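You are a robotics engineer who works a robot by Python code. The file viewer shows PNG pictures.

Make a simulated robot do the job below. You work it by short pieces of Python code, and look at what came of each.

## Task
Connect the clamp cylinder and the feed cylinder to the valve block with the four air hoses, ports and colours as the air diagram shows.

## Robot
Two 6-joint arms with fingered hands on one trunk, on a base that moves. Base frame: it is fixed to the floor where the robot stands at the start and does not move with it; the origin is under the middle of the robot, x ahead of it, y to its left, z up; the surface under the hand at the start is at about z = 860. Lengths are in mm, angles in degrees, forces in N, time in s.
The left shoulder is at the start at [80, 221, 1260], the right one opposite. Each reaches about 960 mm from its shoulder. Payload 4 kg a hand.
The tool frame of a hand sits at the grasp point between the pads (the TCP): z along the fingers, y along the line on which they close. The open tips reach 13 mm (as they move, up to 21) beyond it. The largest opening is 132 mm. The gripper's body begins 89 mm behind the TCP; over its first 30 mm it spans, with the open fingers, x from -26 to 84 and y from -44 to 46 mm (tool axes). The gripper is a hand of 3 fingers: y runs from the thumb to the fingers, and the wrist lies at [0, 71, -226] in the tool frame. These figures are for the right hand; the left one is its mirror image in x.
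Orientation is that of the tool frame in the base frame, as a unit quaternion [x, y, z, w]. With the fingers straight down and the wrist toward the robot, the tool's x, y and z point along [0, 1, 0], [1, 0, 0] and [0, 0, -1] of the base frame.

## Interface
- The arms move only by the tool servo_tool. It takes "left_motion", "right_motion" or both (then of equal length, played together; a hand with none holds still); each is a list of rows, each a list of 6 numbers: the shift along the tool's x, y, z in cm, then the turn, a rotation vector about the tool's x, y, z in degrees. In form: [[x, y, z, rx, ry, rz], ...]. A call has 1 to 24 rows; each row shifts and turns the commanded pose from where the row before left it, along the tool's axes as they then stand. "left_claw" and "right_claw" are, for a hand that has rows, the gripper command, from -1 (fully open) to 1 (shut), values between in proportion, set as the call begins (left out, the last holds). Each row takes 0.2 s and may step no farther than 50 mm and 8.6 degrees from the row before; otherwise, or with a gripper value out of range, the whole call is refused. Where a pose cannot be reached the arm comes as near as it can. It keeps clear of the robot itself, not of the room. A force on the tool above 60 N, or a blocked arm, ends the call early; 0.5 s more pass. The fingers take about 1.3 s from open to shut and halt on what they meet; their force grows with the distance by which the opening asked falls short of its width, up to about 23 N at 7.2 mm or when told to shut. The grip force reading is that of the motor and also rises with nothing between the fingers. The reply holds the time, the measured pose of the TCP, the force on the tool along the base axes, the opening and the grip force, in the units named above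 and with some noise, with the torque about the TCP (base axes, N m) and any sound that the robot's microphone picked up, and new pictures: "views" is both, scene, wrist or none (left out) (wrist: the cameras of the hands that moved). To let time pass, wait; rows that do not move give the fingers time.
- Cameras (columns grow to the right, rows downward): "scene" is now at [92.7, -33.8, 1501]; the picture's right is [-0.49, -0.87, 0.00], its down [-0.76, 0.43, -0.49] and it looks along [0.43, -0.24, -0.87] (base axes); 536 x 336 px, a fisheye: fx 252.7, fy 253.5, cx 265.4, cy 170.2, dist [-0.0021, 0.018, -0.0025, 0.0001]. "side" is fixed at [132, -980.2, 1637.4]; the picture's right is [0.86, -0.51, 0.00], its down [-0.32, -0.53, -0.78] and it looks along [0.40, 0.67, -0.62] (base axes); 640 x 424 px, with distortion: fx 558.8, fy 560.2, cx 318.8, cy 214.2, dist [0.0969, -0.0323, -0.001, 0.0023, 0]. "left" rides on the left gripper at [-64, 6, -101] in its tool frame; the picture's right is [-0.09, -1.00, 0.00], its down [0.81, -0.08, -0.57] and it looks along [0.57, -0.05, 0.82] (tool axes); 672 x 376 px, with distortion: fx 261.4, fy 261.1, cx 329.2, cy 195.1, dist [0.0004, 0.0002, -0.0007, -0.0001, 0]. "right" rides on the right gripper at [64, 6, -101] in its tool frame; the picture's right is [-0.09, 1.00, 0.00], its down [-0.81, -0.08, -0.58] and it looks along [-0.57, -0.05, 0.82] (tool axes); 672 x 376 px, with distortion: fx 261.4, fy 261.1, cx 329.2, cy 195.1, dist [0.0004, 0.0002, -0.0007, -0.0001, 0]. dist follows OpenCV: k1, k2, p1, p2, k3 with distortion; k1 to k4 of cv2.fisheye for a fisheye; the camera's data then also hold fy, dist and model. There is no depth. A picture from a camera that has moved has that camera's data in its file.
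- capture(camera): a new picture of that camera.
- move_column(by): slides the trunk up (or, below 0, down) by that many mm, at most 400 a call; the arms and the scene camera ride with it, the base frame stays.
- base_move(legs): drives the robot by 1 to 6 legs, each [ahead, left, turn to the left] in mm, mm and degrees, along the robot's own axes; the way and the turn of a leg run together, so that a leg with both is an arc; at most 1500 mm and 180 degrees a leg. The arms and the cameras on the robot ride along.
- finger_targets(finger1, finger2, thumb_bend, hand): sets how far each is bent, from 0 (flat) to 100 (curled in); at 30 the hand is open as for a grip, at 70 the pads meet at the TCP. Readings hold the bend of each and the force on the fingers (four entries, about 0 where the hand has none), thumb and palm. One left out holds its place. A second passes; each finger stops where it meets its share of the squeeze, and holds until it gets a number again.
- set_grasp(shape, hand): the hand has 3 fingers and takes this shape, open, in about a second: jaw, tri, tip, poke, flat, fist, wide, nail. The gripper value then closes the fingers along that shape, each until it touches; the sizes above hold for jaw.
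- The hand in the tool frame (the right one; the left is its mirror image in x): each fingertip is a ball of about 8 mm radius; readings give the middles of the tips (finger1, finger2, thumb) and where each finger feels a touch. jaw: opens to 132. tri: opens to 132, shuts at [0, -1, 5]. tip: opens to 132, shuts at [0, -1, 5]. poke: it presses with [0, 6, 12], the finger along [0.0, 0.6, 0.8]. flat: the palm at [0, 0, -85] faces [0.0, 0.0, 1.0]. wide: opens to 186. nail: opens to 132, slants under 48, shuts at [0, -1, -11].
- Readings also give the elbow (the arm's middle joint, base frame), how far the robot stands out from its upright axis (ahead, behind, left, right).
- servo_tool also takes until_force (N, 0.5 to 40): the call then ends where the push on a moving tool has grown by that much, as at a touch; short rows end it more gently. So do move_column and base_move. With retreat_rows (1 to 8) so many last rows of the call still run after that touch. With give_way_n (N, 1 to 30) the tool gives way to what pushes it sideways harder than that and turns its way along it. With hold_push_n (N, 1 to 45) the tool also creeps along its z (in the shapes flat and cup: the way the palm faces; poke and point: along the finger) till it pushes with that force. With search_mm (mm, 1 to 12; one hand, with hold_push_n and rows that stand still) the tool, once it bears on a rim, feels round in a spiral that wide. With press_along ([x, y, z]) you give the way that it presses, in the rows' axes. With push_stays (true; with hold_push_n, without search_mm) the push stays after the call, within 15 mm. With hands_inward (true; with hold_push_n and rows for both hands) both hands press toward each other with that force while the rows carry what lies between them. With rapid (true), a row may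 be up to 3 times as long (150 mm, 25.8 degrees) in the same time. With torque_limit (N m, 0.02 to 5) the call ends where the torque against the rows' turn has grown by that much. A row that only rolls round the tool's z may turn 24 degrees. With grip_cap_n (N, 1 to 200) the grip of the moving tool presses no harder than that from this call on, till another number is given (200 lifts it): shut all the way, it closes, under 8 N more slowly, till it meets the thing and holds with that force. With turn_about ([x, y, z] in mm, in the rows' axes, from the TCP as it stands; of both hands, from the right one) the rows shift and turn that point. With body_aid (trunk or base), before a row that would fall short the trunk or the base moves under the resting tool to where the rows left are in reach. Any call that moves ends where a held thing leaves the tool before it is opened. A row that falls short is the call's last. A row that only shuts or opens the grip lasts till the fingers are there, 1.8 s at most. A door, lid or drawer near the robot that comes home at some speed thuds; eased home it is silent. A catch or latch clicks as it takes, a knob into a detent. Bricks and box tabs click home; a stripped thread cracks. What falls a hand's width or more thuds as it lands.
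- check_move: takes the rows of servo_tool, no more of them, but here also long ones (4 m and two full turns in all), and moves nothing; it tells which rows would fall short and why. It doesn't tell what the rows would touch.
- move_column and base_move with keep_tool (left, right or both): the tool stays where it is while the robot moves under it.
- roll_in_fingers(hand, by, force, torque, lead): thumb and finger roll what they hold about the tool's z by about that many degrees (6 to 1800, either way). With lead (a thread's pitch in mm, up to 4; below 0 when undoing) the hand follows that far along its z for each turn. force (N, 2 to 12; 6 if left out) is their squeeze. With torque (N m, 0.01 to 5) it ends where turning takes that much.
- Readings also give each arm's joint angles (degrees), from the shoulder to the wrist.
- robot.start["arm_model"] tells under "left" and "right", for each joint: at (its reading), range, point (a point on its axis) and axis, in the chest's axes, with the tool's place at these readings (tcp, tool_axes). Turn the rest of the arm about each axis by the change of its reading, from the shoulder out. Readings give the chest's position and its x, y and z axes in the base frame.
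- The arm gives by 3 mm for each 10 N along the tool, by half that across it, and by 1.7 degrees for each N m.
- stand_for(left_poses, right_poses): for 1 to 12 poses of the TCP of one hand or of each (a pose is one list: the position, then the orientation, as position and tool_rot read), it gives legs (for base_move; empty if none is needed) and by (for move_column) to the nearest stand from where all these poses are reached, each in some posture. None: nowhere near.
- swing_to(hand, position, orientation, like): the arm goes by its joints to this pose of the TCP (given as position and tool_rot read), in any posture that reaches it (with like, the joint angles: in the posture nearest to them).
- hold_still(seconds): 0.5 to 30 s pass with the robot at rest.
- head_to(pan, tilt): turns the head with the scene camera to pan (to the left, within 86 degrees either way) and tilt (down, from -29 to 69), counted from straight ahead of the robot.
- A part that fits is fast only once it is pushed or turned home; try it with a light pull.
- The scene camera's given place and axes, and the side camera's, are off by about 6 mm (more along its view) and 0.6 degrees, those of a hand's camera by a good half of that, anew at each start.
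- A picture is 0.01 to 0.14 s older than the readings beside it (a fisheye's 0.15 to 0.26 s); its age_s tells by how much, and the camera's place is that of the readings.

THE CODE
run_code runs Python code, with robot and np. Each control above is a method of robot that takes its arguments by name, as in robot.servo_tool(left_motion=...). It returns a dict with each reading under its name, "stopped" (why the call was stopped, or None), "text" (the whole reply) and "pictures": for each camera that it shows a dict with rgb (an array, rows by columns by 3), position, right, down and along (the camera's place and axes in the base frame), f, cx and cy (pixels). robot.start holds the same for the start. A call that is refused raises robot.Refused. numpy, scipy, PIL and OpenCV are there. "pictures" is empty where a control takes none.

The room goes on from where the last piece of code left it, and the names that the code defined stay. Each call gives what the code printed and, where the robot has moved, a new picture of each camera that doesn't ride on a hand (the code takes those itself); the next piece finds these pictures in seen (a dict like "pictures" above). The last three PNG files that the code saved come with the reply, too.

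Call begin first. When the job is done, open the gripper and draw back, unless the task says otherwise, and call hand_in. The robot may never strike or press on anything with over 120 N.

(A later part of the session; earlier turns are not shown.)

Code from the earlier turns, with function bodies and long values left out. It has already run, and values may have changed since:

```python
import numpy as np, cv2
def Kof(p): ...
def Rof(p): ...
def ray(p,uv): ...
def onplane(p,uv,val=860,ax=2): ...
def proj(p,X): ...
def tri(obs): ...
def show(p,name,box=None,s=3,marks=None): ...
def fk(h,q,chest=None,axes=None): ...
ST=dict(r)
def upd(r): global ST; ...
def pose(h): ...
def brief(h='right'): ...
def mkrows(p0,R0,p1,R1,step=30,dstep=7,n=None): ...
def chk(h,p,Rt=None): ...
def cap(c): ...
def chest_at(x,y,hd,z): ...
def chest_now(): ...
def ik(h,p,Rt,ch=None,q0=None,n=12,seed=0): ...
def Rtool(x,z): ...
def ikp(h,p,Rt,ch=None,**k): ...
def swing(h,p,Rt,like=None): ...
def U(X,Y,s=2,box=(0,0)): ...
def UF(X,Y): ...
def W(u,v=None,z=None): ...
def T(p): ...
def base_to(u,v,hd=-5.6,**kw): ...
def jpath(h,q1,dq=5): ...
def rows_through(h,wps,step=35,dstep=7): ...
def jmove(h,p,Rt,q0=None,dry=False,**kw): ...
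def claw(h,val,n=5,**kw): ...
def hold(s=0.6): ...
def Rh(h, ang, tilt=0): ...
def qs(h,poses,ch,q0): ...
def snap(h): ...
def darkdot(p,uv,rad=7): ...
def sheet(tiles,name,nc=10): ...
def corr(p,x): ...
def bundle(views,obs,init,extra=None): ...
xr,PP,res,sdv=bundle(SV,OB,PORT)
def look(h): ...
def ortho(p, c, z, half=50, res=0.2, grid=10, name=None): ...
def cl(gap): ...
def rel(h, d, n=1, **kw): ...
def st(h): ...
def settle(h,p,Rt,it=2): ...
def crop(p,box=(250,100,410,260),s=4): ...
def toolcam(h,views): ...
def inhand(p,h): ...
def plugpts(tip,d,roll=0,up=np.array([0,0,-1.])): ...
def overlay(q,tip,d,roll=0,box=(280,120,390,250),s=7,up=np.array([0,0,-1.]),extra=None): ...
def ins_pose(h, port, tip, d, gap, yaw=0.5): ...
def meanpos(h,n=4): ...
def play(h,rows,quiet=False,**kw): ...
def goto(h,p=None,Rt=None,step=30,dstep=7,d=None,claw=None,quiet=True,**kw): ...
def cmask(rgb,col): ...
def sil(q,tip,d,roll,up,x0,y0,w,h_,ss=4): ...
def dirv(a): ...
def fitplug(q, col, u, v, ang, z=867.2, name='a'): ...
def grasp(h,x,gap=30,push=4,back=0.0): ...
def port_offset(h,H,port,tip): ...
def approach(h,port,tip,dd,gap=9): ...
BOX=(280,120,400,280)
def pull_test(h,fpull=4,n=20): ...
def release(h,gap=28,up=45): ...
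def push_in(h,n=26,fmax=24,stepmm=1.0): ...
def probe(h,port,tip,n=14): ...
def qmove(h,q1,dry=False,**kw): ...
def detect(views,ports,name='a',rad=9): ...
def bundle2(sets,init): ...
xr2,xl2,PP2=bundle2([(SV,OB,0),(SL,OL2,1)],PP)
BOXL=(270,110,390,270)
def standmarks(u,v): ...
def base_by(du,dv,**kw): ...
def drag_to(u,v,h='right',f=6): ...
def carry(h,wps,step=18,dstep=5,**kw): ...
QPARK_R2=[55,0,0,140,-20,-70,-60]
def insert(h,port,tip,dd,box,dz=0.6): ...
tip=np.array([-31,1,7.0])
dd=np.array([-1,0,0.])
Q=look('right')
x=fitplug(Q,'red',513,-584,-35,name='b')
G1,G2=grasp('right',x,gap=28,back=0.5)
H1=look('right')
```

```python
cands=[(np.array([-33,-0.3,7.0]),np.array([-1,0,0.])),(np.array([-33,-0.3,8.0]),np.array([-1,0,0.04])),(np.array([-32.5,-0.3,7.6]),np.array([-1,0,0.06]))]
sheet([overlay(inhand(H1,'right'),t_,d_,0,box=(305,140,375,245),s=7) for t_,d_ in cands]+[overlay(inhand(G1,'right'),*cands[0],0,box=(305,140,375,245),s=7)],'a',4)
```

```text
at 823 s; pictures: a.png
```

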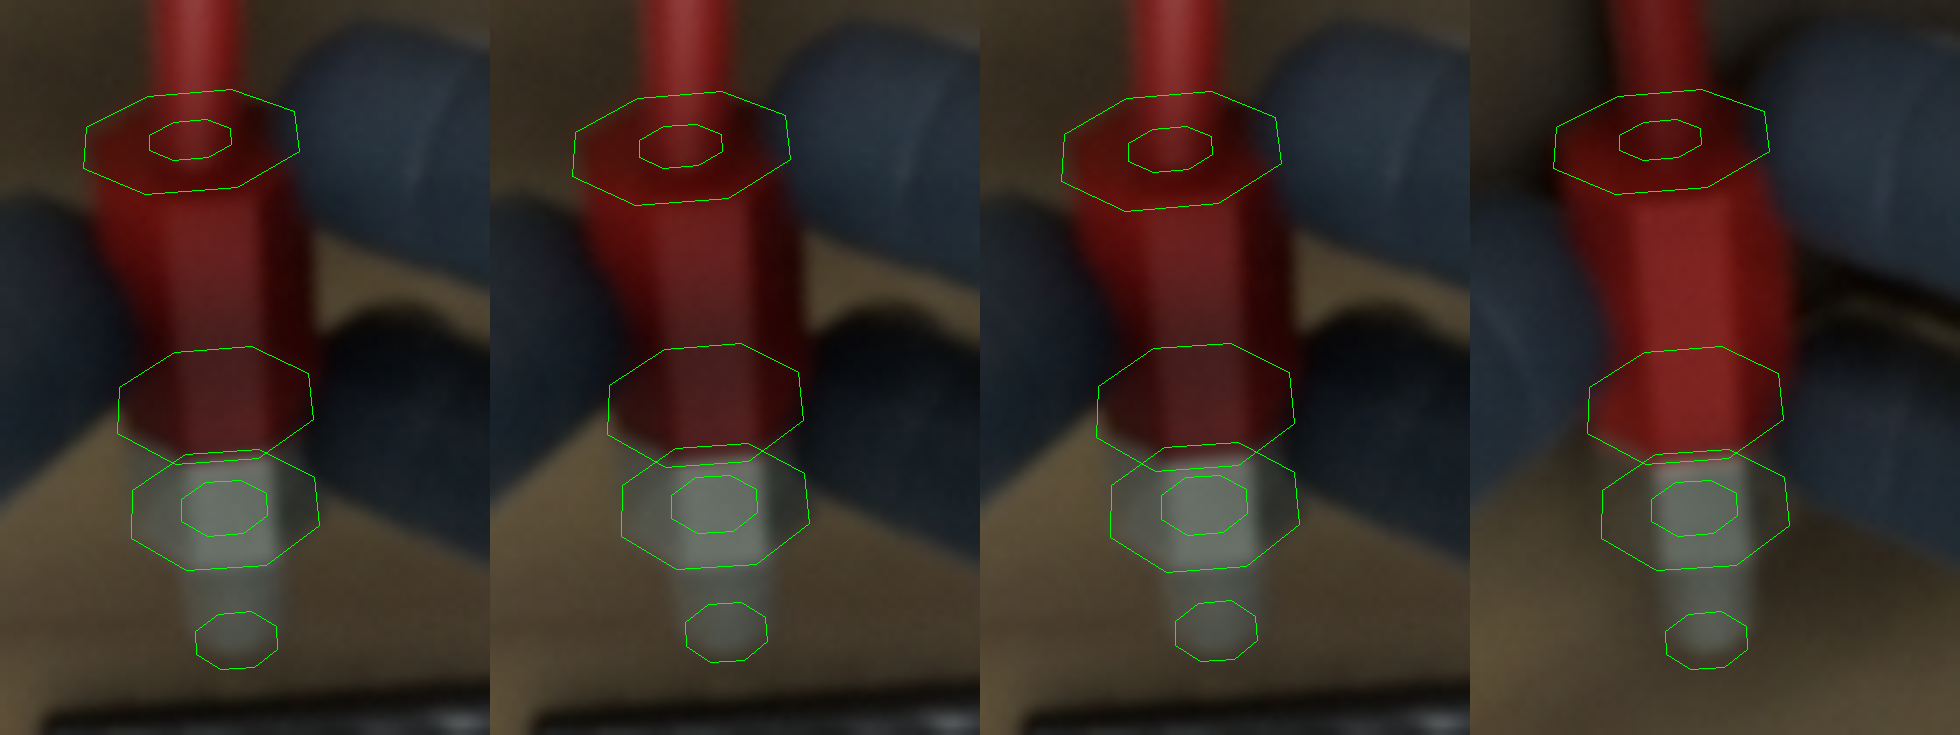

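```python
tip=np.array([-32.8,-0.3,7.3]); dd=np.array([-1,0,0.])
ok=insert('right',PP['fIN'],tip,dd,BOX,dz=0.5)
```

```text
port in tool: readings [-41.99  -0.33   7.26] picture [-41.99  -0.51   7.27]  tip->port (u,v,z) [ 9.19 -0.1   0.07]
port in tool: readings [-41.99  -0.33   7.36] picture [-41.99  -0.54   7.27]  tip->port (u,v,z) [ 9.19 -0.14  0.07]
port in tool: readings [-41.99  -0.33   7.26] picture [-41.99  -0.59   7.24]  tip->port (u,v,z) [ 9.19 -0.19  0.1 ]
  right T [ 617.9  -538.57  910.6 ] F [ 0.02 -0.2  -0.5 ] M [ 0.    0.   -0.01] gap 12.7 gf 23.6
[ 9.19 -0.14  0.08]
  right T [ 622.84 -536.68  911.6 ] F [ 0.24 -0.38  0.1 ] M [-0.02 -0.01 -0.01] gap 11.8 gf 23.0
  >> ["stopped in row 11 (right hand): the force on the tool changed by as much as was asked; the commanded pose now lies on the row's line, as far along as the tool got"]
  right T [ 631.63 -538.13  911.9 ] F [-1.52  1.16 -0.8 ] M [0.   0.   0.06] gap 12.8 gf 22.7
depth 4.53264713870044
0 [ 632.51 -537.94  912.7 ] [-2.81  1.03  0.2 ] 12.8
1 [ 632.51 -537.94  912.7 ] [-1.95  0.41  0.2 ] 12.8
2 [ 632.71 -537.93  912.8 ] [-5.46  0.37  0.2 ] 12.8
3 [ 632.61 -538.94  911.8 ] [-6.19  0.6   1.3 ] 12.8
4 [ 635.01 -538.81  912.  ] [-4.22 -0.01  0.6 ] 12.8
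5 [ 635.01 -538.81  912.  ] [-3.86  0.43  0.6 ] 12.8
6 [ 635.21 -538.79  911.9 ] [-6.78  0.44  1.2 ] 12.7
7 [ 634.61 -537.84  910.8 ] [-6.87  0.33  0.5 ] 12.5
8 [ 634.91 -537.81  911.1 ] [-8.63 -0.14  0.  ] 12.5
9 [ 636.04 -538.    911.5 ] [-10.47   0.18   1.7 ] 12.5
10 [ 636.35 -538.17  909.6 ] [-12.23   0.71  -0.2 ] 12.5
11 [ 636.75 -538.13  909.3 ] [-12.5    0.38   1.4 ] 12.5
12 [ 637.93 -536.81  911.4 ] [-15.55  -0.22   1.1 ] 12.5
  >> ['heard: snap']
13 [ 641.29 -538.29  911.  ] [-12.21   0.51  -0.3 ] 12.5
14 [ 641.39 -538.28  911.  ] [-13.11   0.52  -0.2 ] 12.5
15 [ 641.49 -538.27  911.  ] [-11.89   0.34   0.7 ] 12.5
16 [ 641.33 -537.68  911.5 ] [-13.66   0.97   0.9 ] 12.5
0 [ 641.23 -537.69  911.5 ] [-11.83  -0.26   0.3 ]
1 [ 641.03 -537.71  911.7 ] [-8.08  0.41 -1.2 ]
2 [ 640.83 -537.73  911.7 ] [-3.66 -0.56 -0.4 ]
3 [ 641.06 -537.01  912.  ] [-0.95  0.51 -0.6 ]
4 [ 640.96 -537.02  912.1 ] [ 2.01 -1.01 -2.2 ]
5 [ 640.76 -537.04  912.1 ] [ 4.4   0.23 -1.4 ]
  right T [ 640.88 -537.22  912.2 ] F [ 1.45  1.65 -2.6 ] M [ 0.02 -0.04  0.01] gap 12.1 gf 22.8
at 851 s; pictures: scene, side, a.png
```

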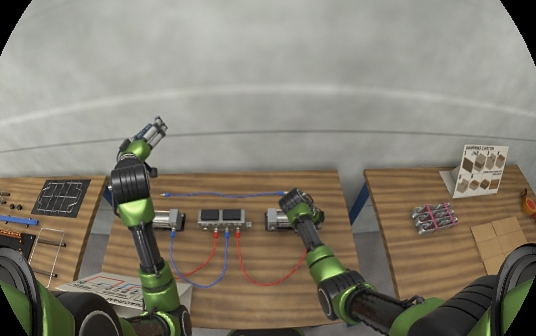

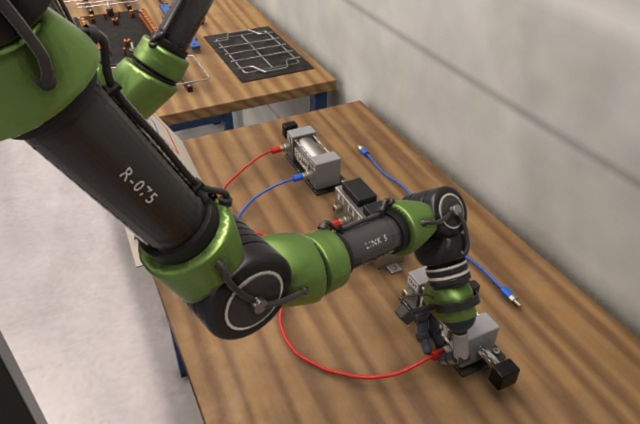

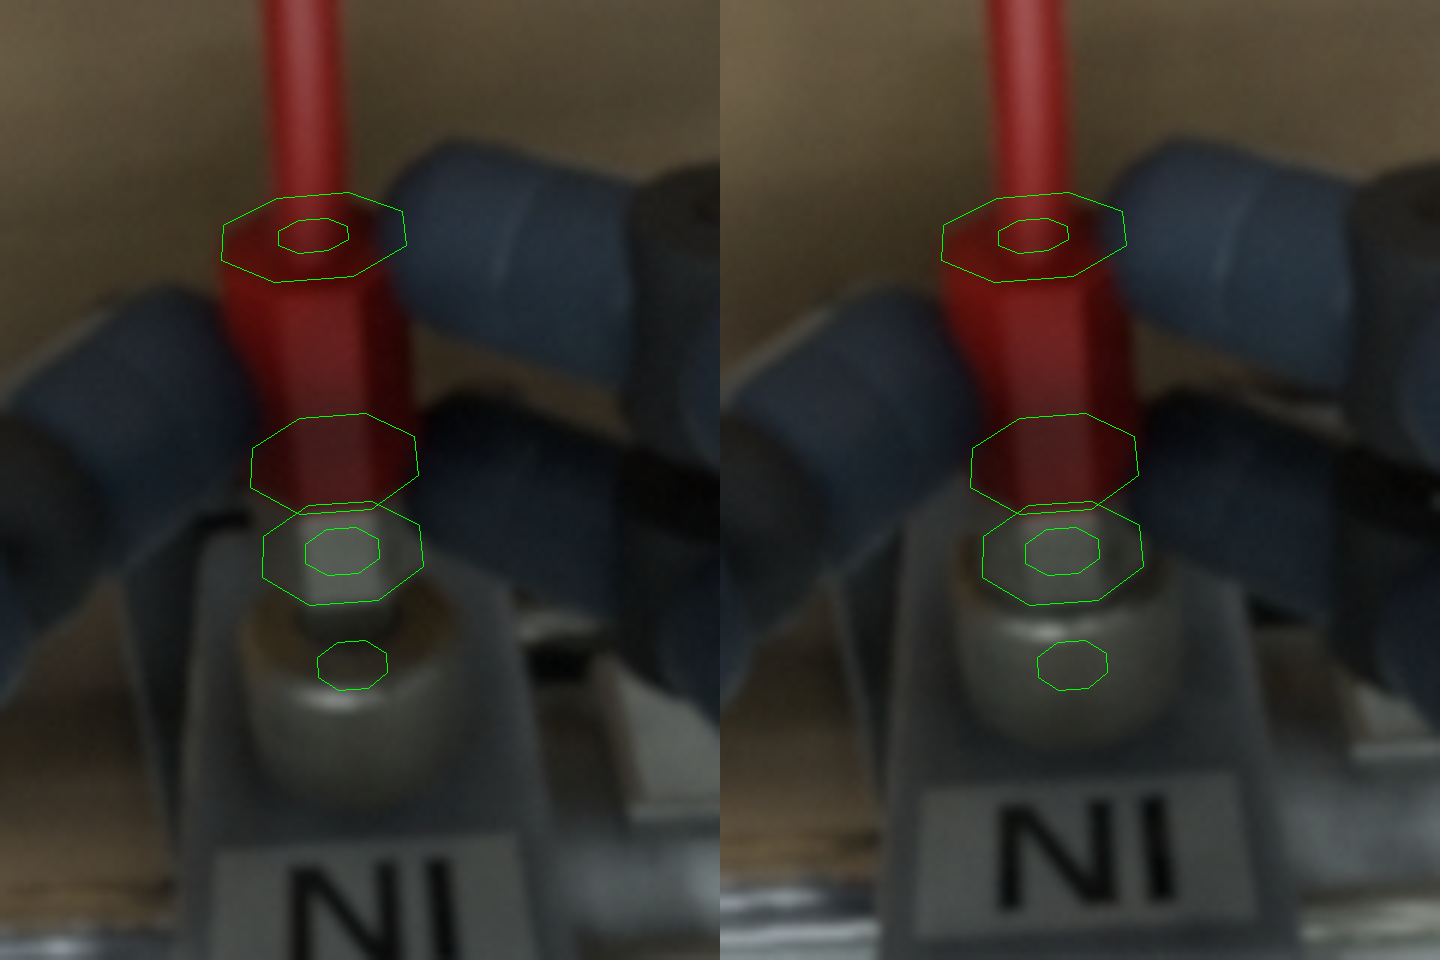

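```python
H4=release('right'); show(H4,'b',s=2)
carry('right',[(610,-540,1000,0,15)],step=20)
qmove('right',[35,0,0,140,-20,-70,-60])
claw('left',cl(28),3)
pa=jmove('left',W(735,-440,1130),Rh('left',-90),q0=[-35,20,0,80,-30,-80,-140],dry=True)
print('elbow path',np.array([T(a[2][3]) for a in pa[::3]]))
jmove('left',W(735,-440,1130),Rh('left',-90),q0=[-35,20,0,80,-30,-80,-140])
base_to(218,-368); st('left')
upd(robot.move_column(by=-85))
carry('left',[(858,-450,905,-90)],step=20)
Q=look('left'); x=fitplug(Q,'blue',859,-456,-90)
```

```text
right T [ 636.93 -538.92  957.  ] F [ 0.07  0.31 -0.1 ] M [-0.03  0.05  0.04] gap 29.1 gf 0.1
tcp range [ 597.62 -887.09 1026.54] [ 685.01 -563.98 1395.74] end [ 597.62 -887.09 1395.74] elbow [ 203.03 -611.22 1200.28] wrist [ 404.35 -757.63 1437.76] z axis [ 0.95 -0.3  -0.06]
t 861.6 right pos [ 506.  -940.9 1393.6] q [ 35.4  -0.8   0.  140.4 -19.5 -69.6 -59.9] F [0.3 0.4 0.6] M [0.02, -0.05, 0.01] gap 29.1 gf 0.1 stop None
target q [ -29.96   31.83    0.     77.73  -20.05  -74.75 -149.79] tcp range [ 735. -440. 1130.] [ 792.16  -94.08 1379.74]
elbow path [[ 257.73 -139.72 1206.95]
 [ 287.09 -148.76 1214.26]
 [ 314.35 -164.4  1223.82]
 [ 338.24 -186.14 1235.57]
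 [ 357.58 -213.19 1249.44]
 [ 371.4  -244.59 1265.33]]
target q [ -29.96   31.83    0.     77.73  -20.05  -74.75 -149.79] tcp range [ 735. -440. 1130.] [ 792.16  -94.08 1379.74]
t 869.7 left pos [ 687.5 -510.1 1128.8] q [ -30.    31.3    0.    78.7  -20.1  -75.  -149.9] F [ 0.1 -0.1 -0.2] M [0.01, 0.0, -0.04] gap 27.2 gf 0.1 stop None
base [ 220.15 -370.99] -6.4 None
  left T [ 857.7  -442.82 1130.1 ] F [-0.72  0.13 -0.4 ] M [-0.02  0.02  0.01] gap 27.2 gf 0.2
plug grip point [ 858.35 -455.66  -89.48] cost -942
at 876 s; pictures: scene, side, b.png, a.png
```

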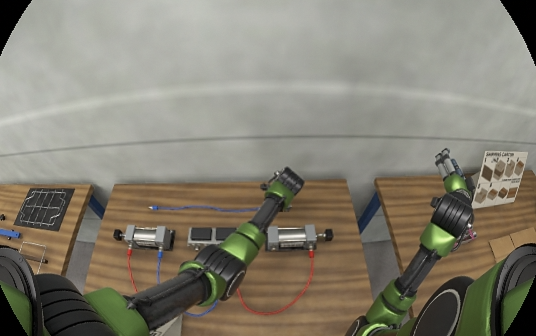

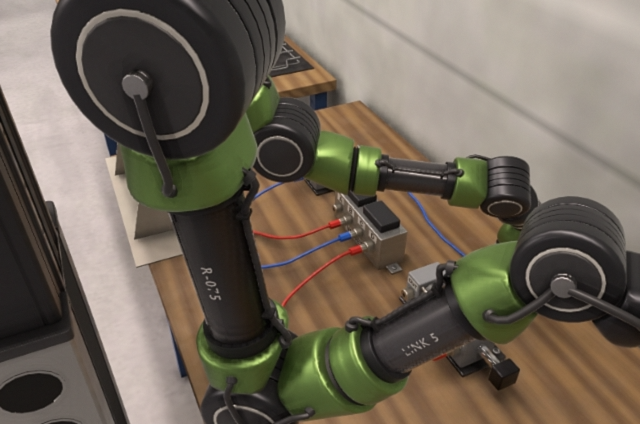

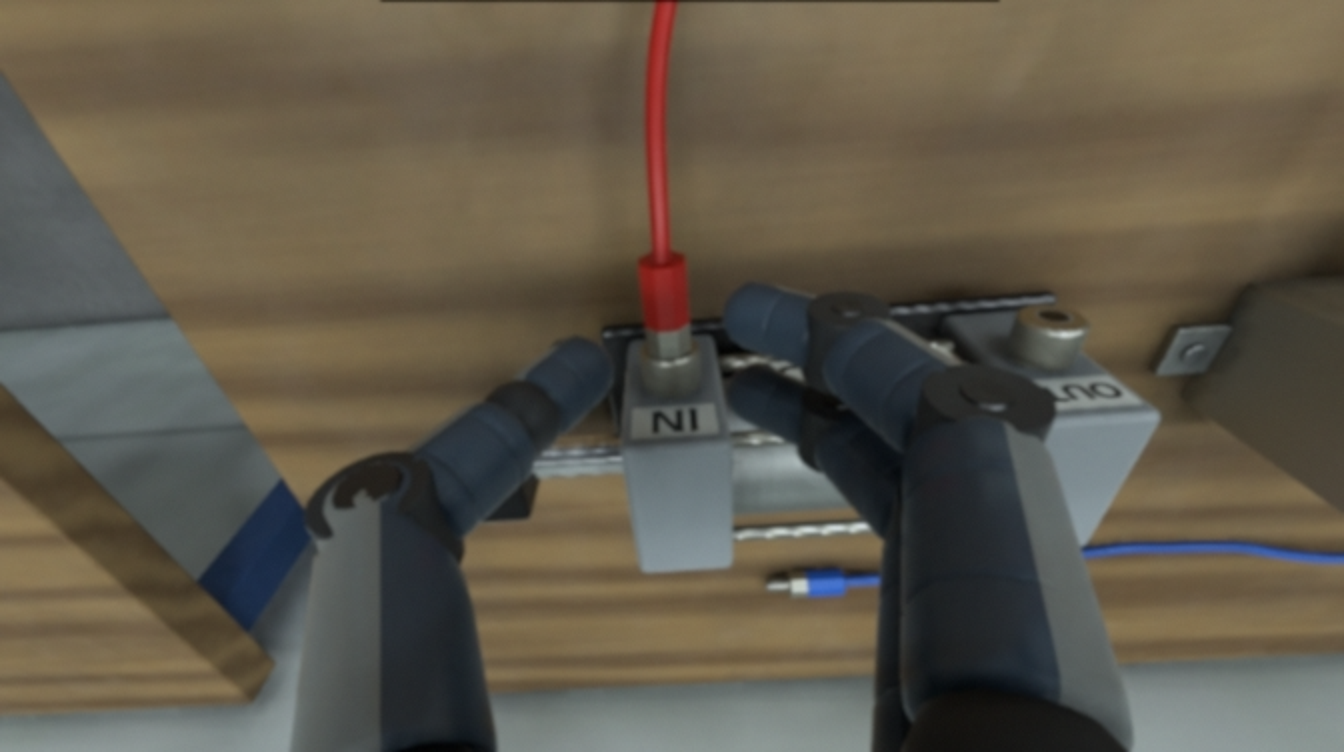

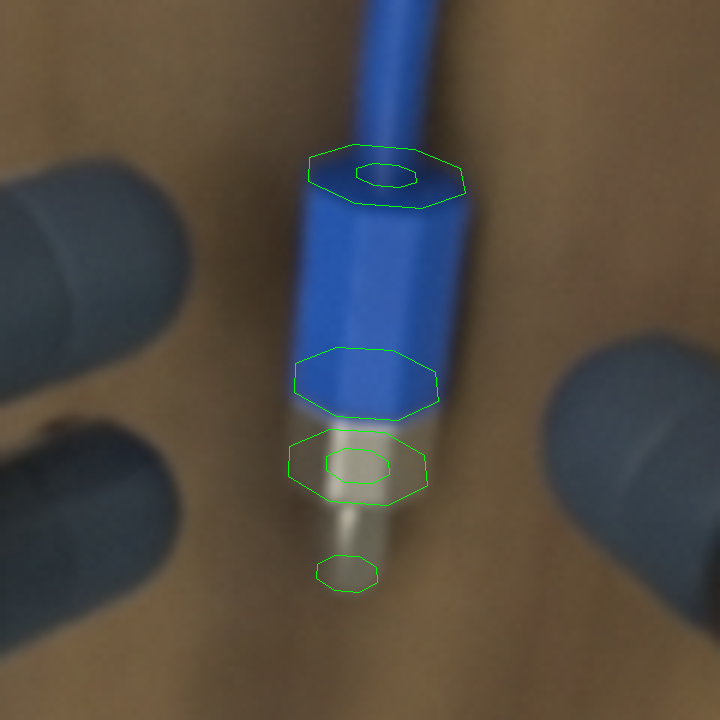

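```python
G1,G2=grasp('left',x,gap=28,back=-0.5)
tipL=np.array([31.3,0,6.6]); ddL=np.array([1,0,0.])
sheet([overlay(inhand(g,'left'),tipL,ddL,0,box=BOXL,s=6) for g in (G1,G2)],'a',2)
```

```text
left T [ 860.72 -456.19  875.5 ] F [-1.28  0.78  3.7 ] M [ 0.04  0.04 -0.01] gap 28.5 gf 0.0
  left T [ 859.79 -456.88  873.2 ] F [0.91 0.99 4.4 ] M [-0.02 -0.04  0.01] gap 17.2 gf 1.4
  left T [ 859.81 -454.06  872.2 ] F [-0.2  -0.02  2.8 ] M [-0.01  0.05 -0.01] gap 18.0 gf 22.9
[[-11.9, 13.2, 3.6], [12.7, 13.9, 4.4], [-0.3, -11.8, 1.2]] [11.1, 10.9, 0.0, 0.1, 17.8, 0.0]
  left T [ 859.79 -454.87  901.6 ] F [ 0.42 -0.16  0.4 ] M [-0.04 -0.04 -0.01] gap 16.7 gf 23.0
[[-12.4, 13.1, 3.7], [12.7, 13.9, 4.4], [-0.2, -13.6, 2.0]] [9.3, 8.5, 0.1, 0.1, 17.7, 0.0]
at 886 s; pictures: scene, side, a.png
```

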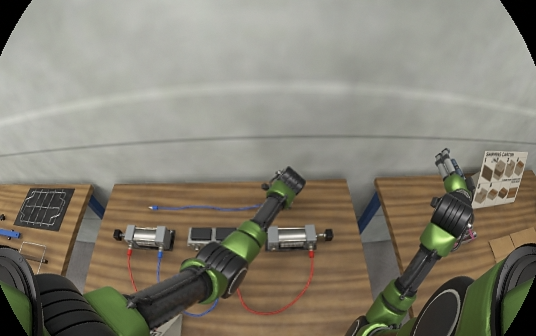

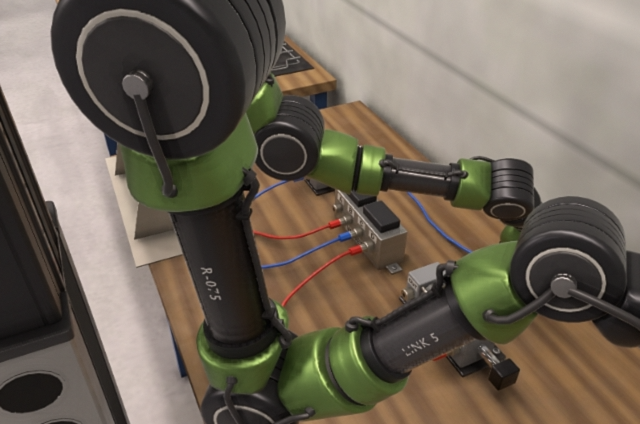

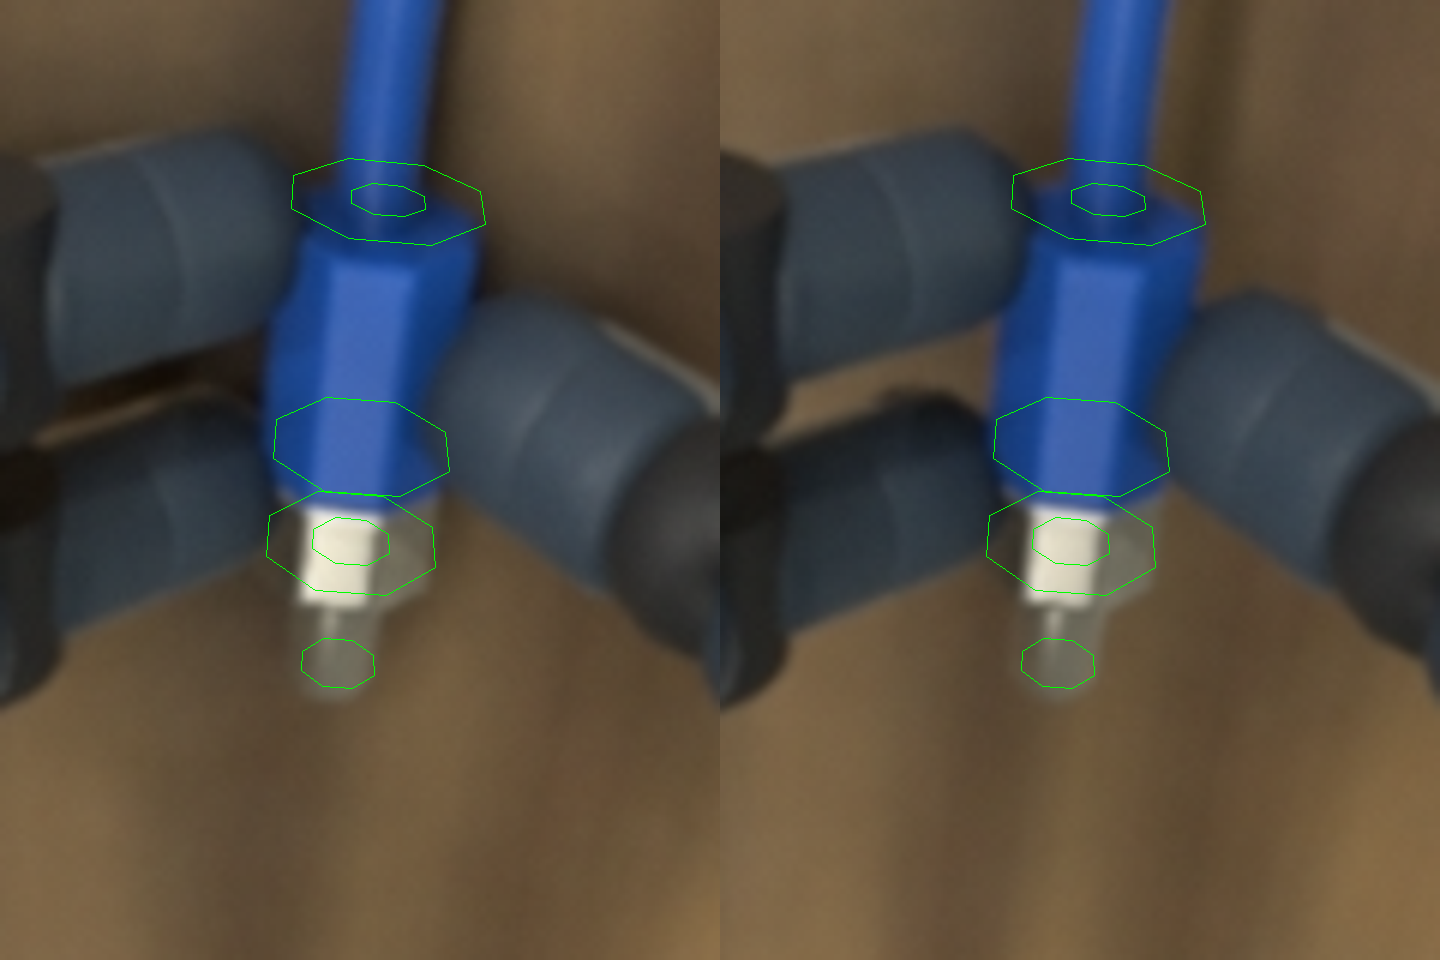

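```python
carry('left',[(858,-450,1000,-90),(855,-440,1120,-88,10)],step=20)
upd(robot.move_column(by=85)); print(ST['chest position'])
carry('left',[(850,-410,1300,-82,35),(848,-385,1400,-80,50)],step=10,dstep=3)
carry('left',[(845,-380,1550,-80,58)],step=6,dstep=2); hold(7); st('left')
a=cap('scene'); show(a,'b',box=(130,40,430,336),s=3)
base_by(-265,0,until_force=6); hold(3); st('left')
```

```text
[185.9, -391.1, 1575.9]
  left T [ 846.72 -380.99 1551.2 ] F [-0.03  0.3  -0.4 ] M [-0.01  0.01  0.03] gap 15.9 gf 23.0
base [ -42.21 -368.78] -6.6 None
  left T [ 583.47 -380.08 1551.8 ] F [ 0.05 -0.5  -0.8 ] M [-0.01 -0.    0.01] gap 15.9 gf 23.0
at 919 s; pictures: scene, side, b.png
```

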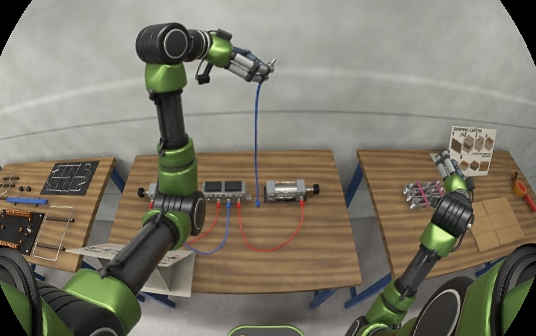

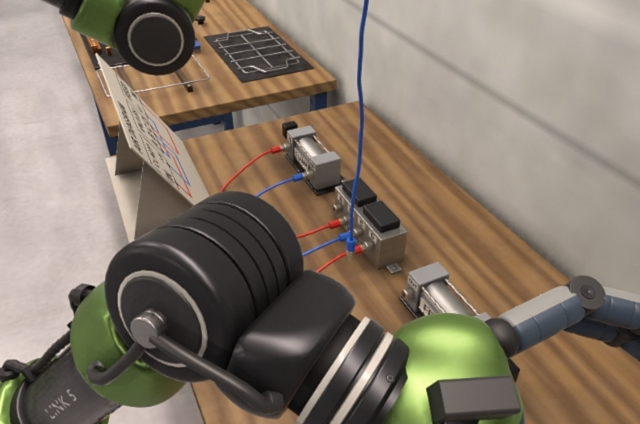

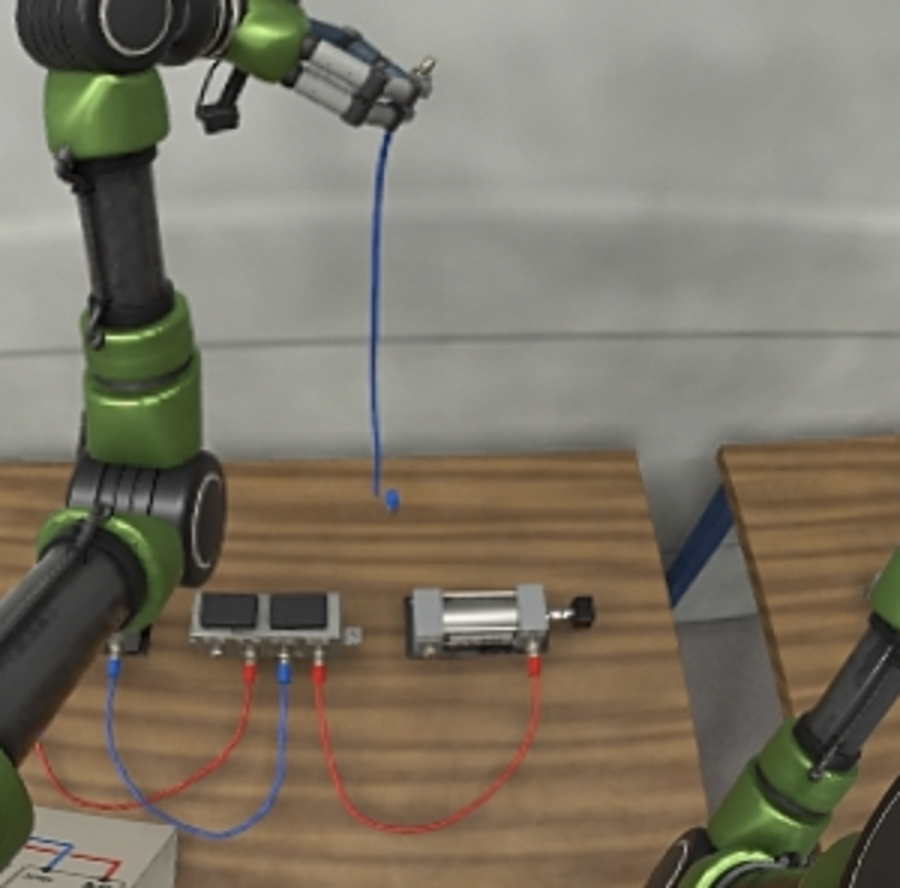

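```python
qmove('right',QPARK_R2)
base_by(-70,0,until_force=6)
wp=[(400,-540,1500,-55,58),(375,-585,1440,-50,58),(375,-555,1395,-45,56),(375,-470,1300,-35,50),(385,-370,1195,-25,42),(420,-280,1095,-15,30),(480,-200,1015,-8,18)]
print(qs('left',[(W(*w[:3]),Rh('left',*w[3:])) for w in wp],chest_now(),ST['left_joint angles']))
carry('left',wp[:2],step=7,dstep=2); hold(4); st('left')
```

```text
tcp range [  331.65 -1016.37  1394.41] [ 427.49 -924.1  1395.94] end [  331.65 -1016.37  1395.94] elbow [  55.06 -622.08 1200.9 ] wrist [ 194.31 -828.68 1438.15] z axis [ 0.79 -0.61 -0.06]
t 921.4 right pos [  232.4 -1043.   1396.2] q [ 54.9   0.1   0.  140.4 -19.9 -70.6 -60.2] F [-0.3  0.1  0.6] M [0.02, -0.02, 0.02] gap 29.1 gf 0.0 stop None
base [-111.29 -365.2 ] -6.7 None
['128/-101/-103', '123/-96/-91', '125/-96/-88', '128/-96/-81', '126/-94/-75', '112/-91/-76', '89/-87/-79']
  left T [ 374.37 -585.96 1439.7 ] F [ 0.66 -0.54 -1.8 ] M [-0.05 -0.06  0.01] gap 16.6 gf 22.8
at 938 s; pictures: scene, side
```

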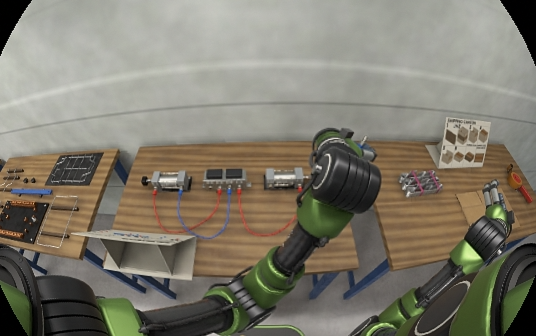

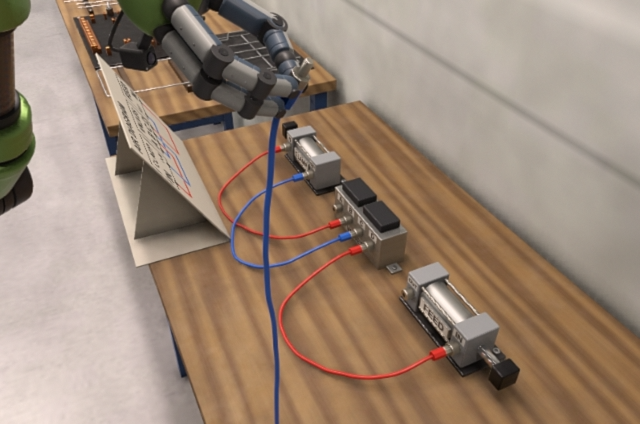

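```python
carry('left',wp[2:5],step=10,dstep=3); hold(1); st('left')
```

```text
left T [ 386.39 -367.35 1195.6 ] F [-0.3  -0.03 -0.5 ] M [ 0.   -0.02  0.01] gap 16.2 gf 23.1
at 946 s; pictures: scene, side
```

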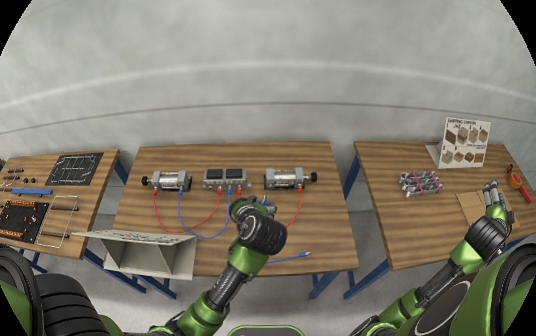

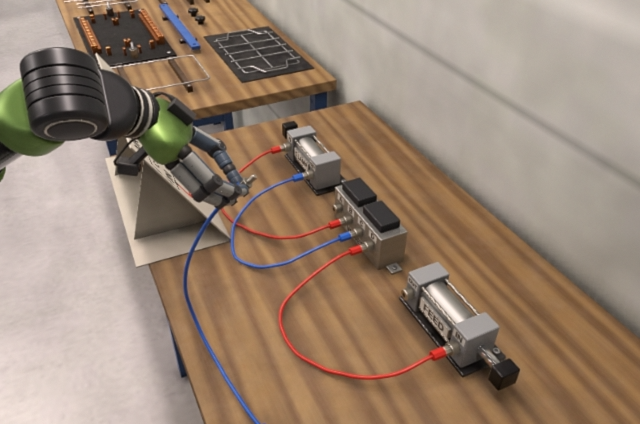

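```python
carry('left',[(450,-290,1095,-15,30),(510,-210,1015,-8,18)],step=10,dstep=3)
base_by(205,0,keep_tool='left'); st('left')
carry('left',[(570,-145,960,0,5),(590,-137,925,0,0)],step=10,dstep=3)
H1=look('left'); show(H1,'b',s=2); print(T(ST['left_elbow']))
tipL=np.array([32.7,-0.3,6.4])
sheet([overlay(inhand(g,'left'),tipL,ddL,0,box=BOXL,s=6) for g in (G2,H1)],'a',2)
```

```text
base [  87.76 -367.29] -6.9 None
  left T [ 512.42 -212.91 1015.  ] F [0.66 0.47 0.4 ] M [-0.01 -0.01  0.02] gap 16.2 gf 22.4
[ 253.98 -158.47 1204.6 ]
at 963 s; pictures: scene, side, b.png, a.png
```

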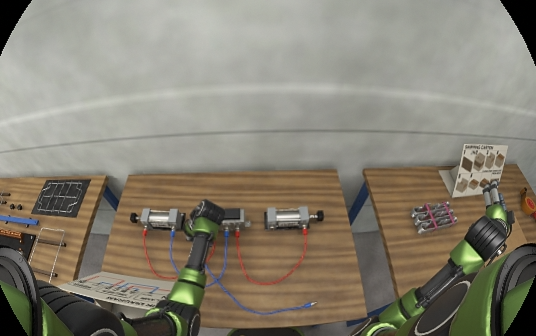

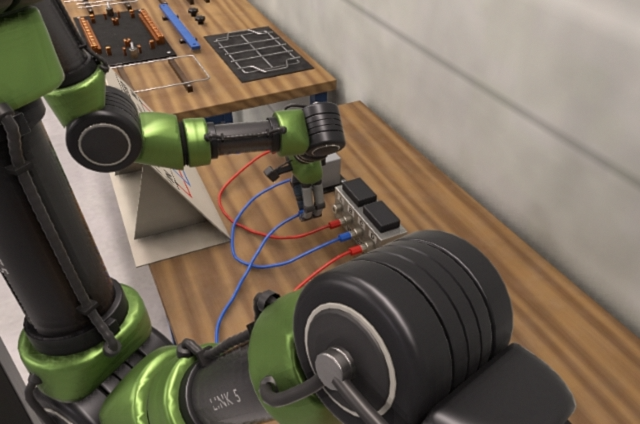

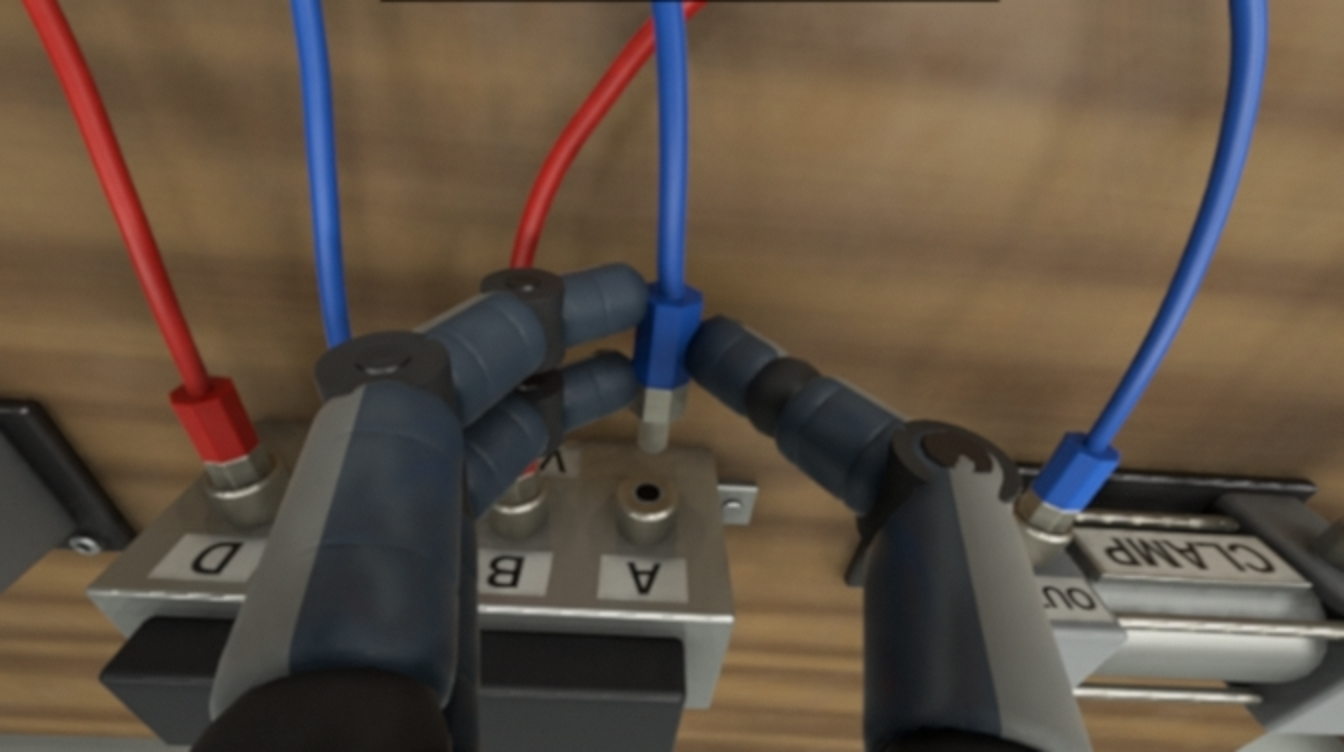

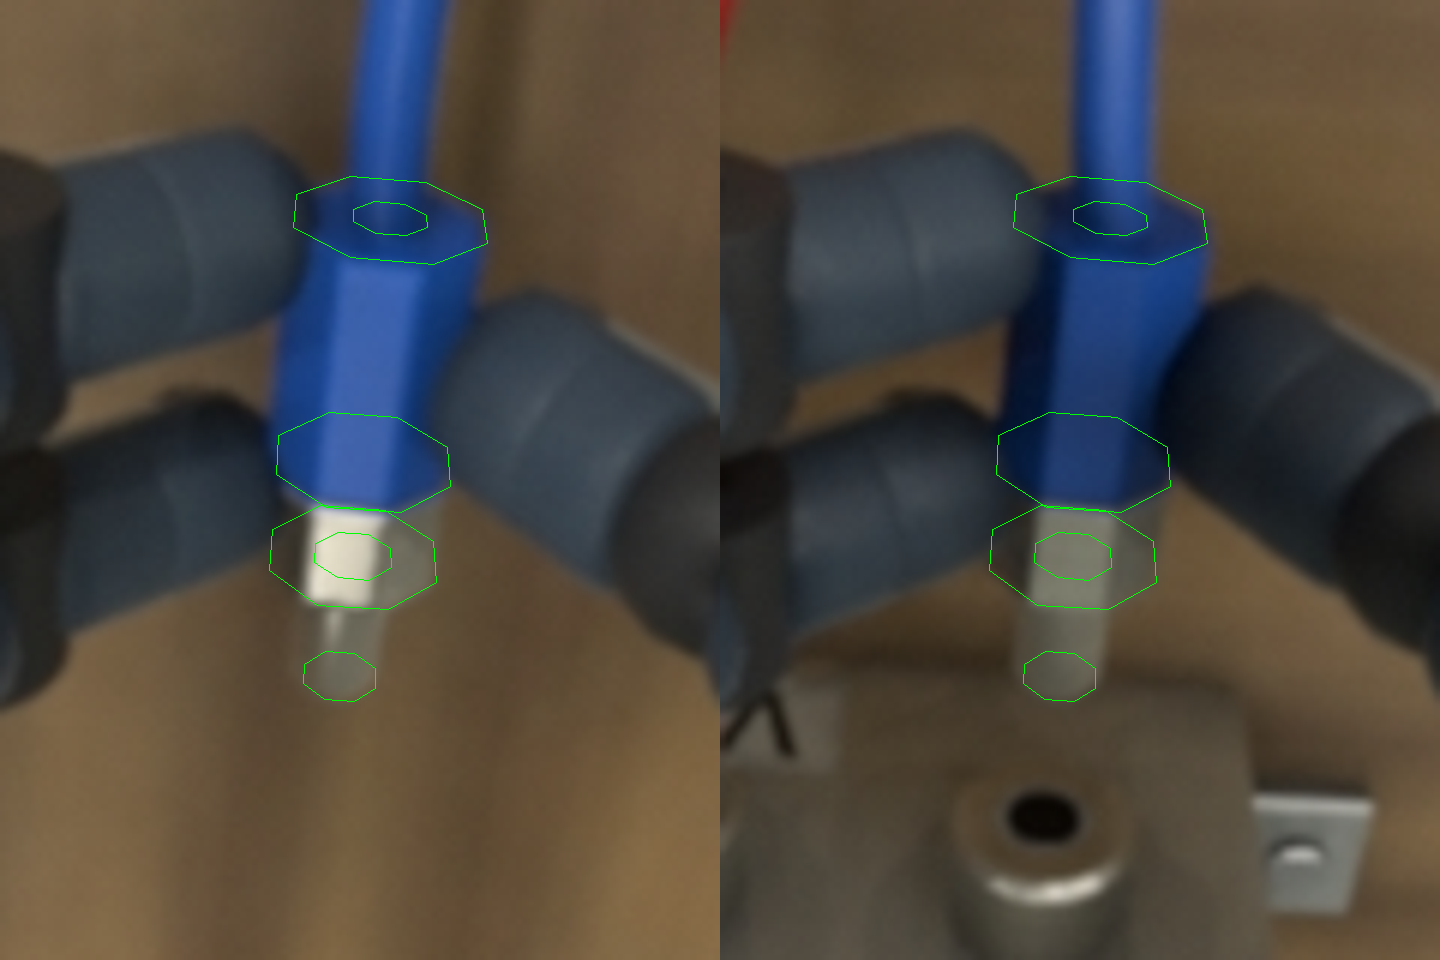

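```python
tipL=np.array([32.5,-0.4,6.4]); ddL=np.array([1,0.01,0])
ok=insert('left',PP2['A'],tipL,ddL,BOXL)
```

```text
port in tool: readings [44.21  0.09  6.3 ] picture [44.21 -0.14  7.9 ]  tip->port (u,v,z) [11.71 -0.01 -1.57]
port in tool: readings [44.22  0.19  6.4 ] picture [44.22 -0.11  7.93]  tip->port (u,v,z) [11.72 -0.04 -1.6 ]
port in tool: readings [44.22  0.19  6.4 ] picture [44.22 -0.12  7.87]  tip->port (u,v,z) [11.72 -0.03 -1.53]
  left T [ 613.14 -137.42  910.7 ] F [-0.47 -0.35 -0.5 ] M [ 0.   -0.02 -0.01] gap 16.1 gf 22.8
[11.71 -0.03 -1.57]
  left T [ 622.51 -136.71  909.1 ] F [-0.32  0.17 -0.8 ] M [ 0.   -0.02 -0.01] gap 16.1 gf 23.1
  >> ["stopped in row 9 (left hand): the force on the tool changed by as much as was asked; the commanded pose now lies on the row's line, as far along as the tool got"]
  left T [ 628.08 -137.16  911.3 ] F [-0.76 -0.48  0.5 ] M [-0.01 -0.03  0.01] gap 16.1 gf 23.2
depth 3.21345828421272
0 [ 628.17 -137.06  910.9 ] [-1.98 -1.3   1.1 ] 16.1
1 [ 628.16 -136.96  910.9 ] [-2.28 -0.32  0.5 ] 16.1
2 [ 628.35 -136.84  910.5 ] [-4.35 -1.73  1.4 ] 16.1
3 [ 629.33 -136.54  908.5 ] [-6.09 -1.4   1.6 ] 16.1
4 [ 629.53 -136.52  908.6 ] [-5.49 -1.44  2.  ] 16.1
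5 [ 630.92 -136.38  908.2 ] [-5.04 -0.9   1.2 ] 16.1
6 [ 631.42 -136.34  908.4 ] [-6.59 -0.45  1.9 ] 16.1
7 [ 632.   -137.18  910.5 ] [-8.6  -1.45  3.4 ] 16.1
8 [ 632.34 -137.55  910.8 ] [-9.32  0.79  2.1 ] 16.1
9 [ 632.7  -137.11  909.6 ] [-10.2  -0.5   1.7] 16.1
10 [ 632.89 -136.99  909.7 ] [-11.08  -0.78   1.2 ] 16.1
11 [ 633.92 -137.3   909.2 ] [-12.42  -1.42   2.7 ] 16.1
12 [ 634.42 -137.25  909.2 ] [-13.69  -0.74   2.1 ] 16.1
13 [ 634.12 -138.28  909.6 ] [-15.52  -1.62   3.2 ] 16.1
14 [ 634.53 -138.34  909.6 ] [-17.04  -1.47   2.6 ] 16.1
15 [ 634.63 -138.33  909.6 ] [-16.78  -2.05   2.6 ] 16.1
  >> ['heard: snap']
16 [ 639.03 -137.1   909.9 ] [-13.32  -1.51   3.2 ] 15.5
17 [ 639.13 -137.09  910.  ] [-14.2   -1.69   3.1 ] 15.4
18 [ 639.32 -136.97  910.1 ] [-15.35  -1.3    4.2 ] 15.4
0 [ 639.12 -136.99  910.2 ] [-13.78  -1.85   2.9 ]
1 [ 639.02 -137.    910.2 ] [-11.33  -0.21   2.1 ]
2 [ 638.82 -137.02  910.3 ] [-8.66  0.16  1.7 ]
3 [ 638.61 -136.94  910.4 ] [-3.75 -1.67  1.4 ]
4 [ 638.5  -136.85  910.3 ] [-2.2  -1.12  1.1 ]
5 [ 638.31 -135.96  910.2 ] [ 1.39  1.24 -0.7 ]
6 [ 638.22 -136.07  910.2 ] [ 2.68  1.37 -0.2 ]
7 [ 638.03 -136.19  910.2 ] [6.21 2.22 0.  ]
  left T [ 638.22 -136.07  910.1 ] F [4.01 0.09 0.8 ] M [ 0.01 -0.02  0.01] gap 15.9 gf 23.1
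at 993 s; pictures: scene, side, a.png
```

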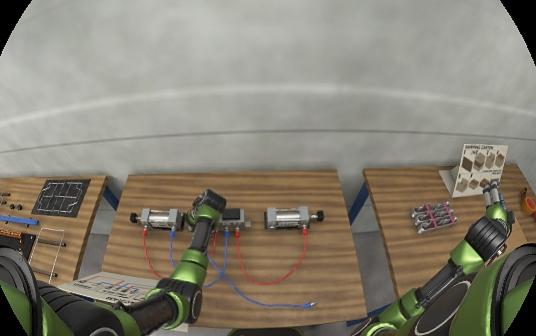

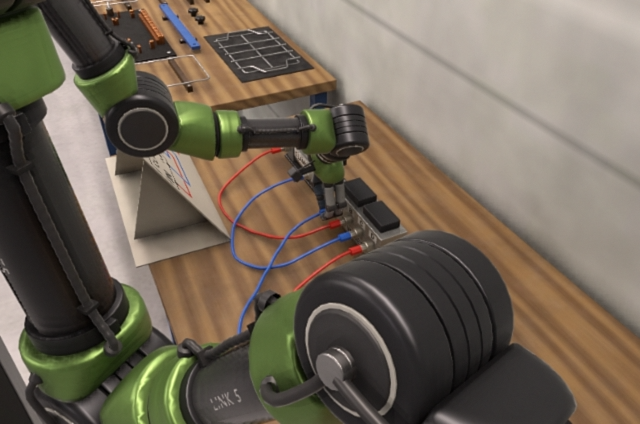

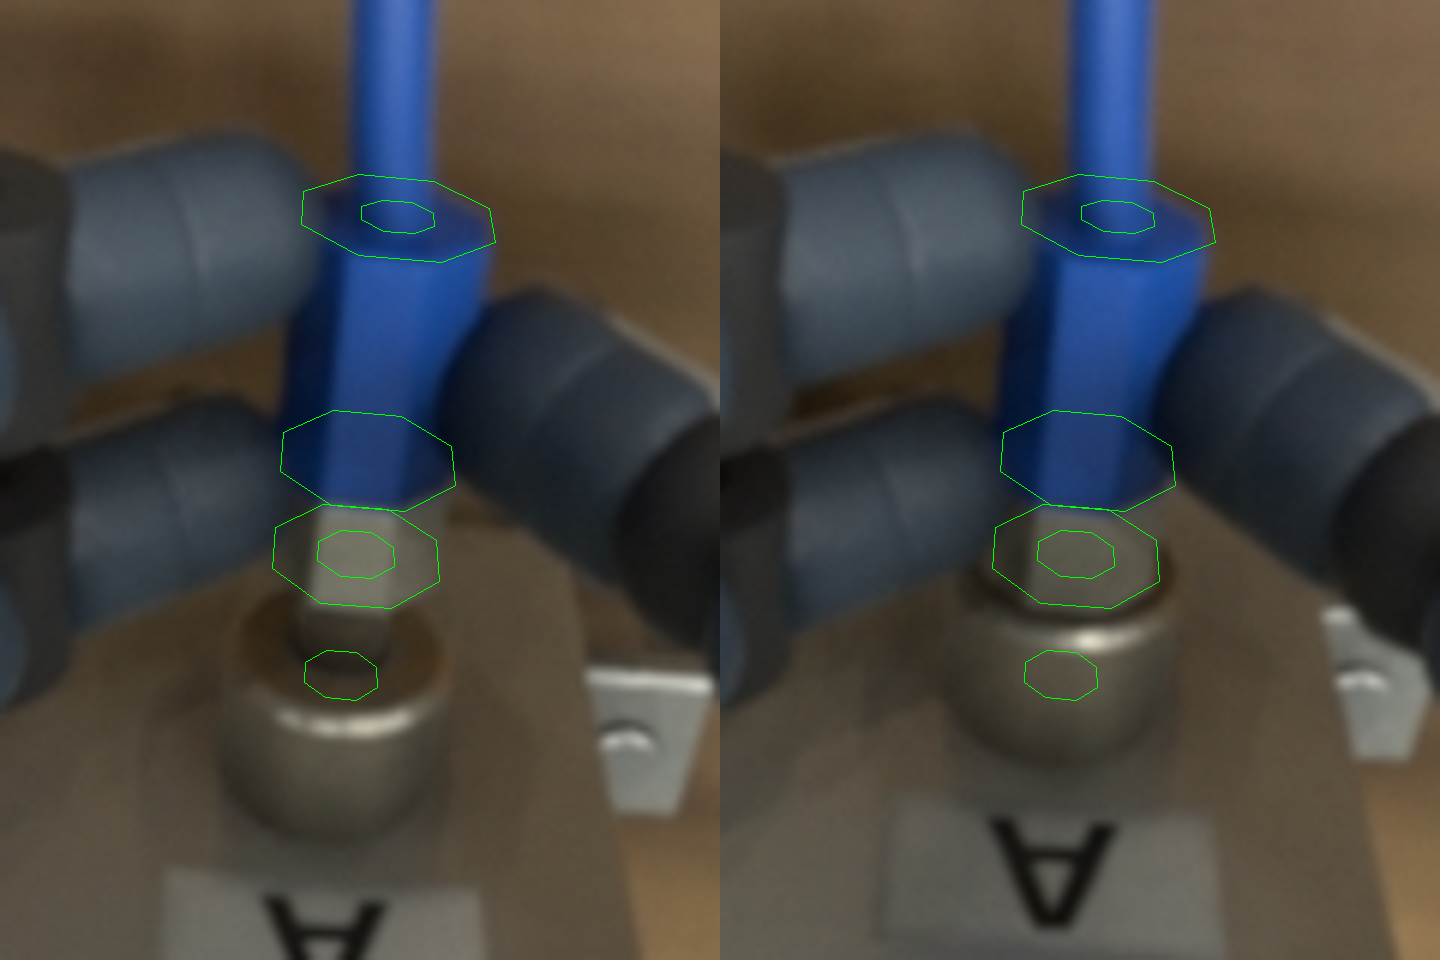

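```python
rel('left',[1.5,0,0]); hold(); st('left')
H4=release('left',gap=23); show(H4,'c',s=2)
sc4=cap('scene'); ortho(sc4,(420,-480),867,half=200,res=0.5,grid=50,name='b')
print(T(onplane(sc4,(307,305.5),867)),T(onplane(sc4,(317,303.5),867)))
wp=[(600,-200,975,-20),(450,-380,960,-65),(340,-520,910,-80)]
print(qs('left',[(W(*w[:3]),Rh('left',*w[3:])) for w in wp+[(335,-530,872,-80)]],chest_now(),ST['left_joint angles']))
```

```text
left T [ 638.51 -135.94  910.  ] F [-1.79 -0.18  0.  ] M [-0.01 -0.    0.03] gap 15.6 gf 23.0
  left T [ 635.6  -135.93  953.8 ] F [ 0.05 -0.5   0.4 ] M [ 0.04 -0.02  0.  ] gap 22.0 gf 0.1
[ 357.99 -528.36  867.  ] [ 362.67 -566.74  867.  ]
['90/-91/-96', '101/-84/-103', '82/-83/-89', '72/-79/-84']
at 998 s; pictures: scene, side, c.png, b.png
```

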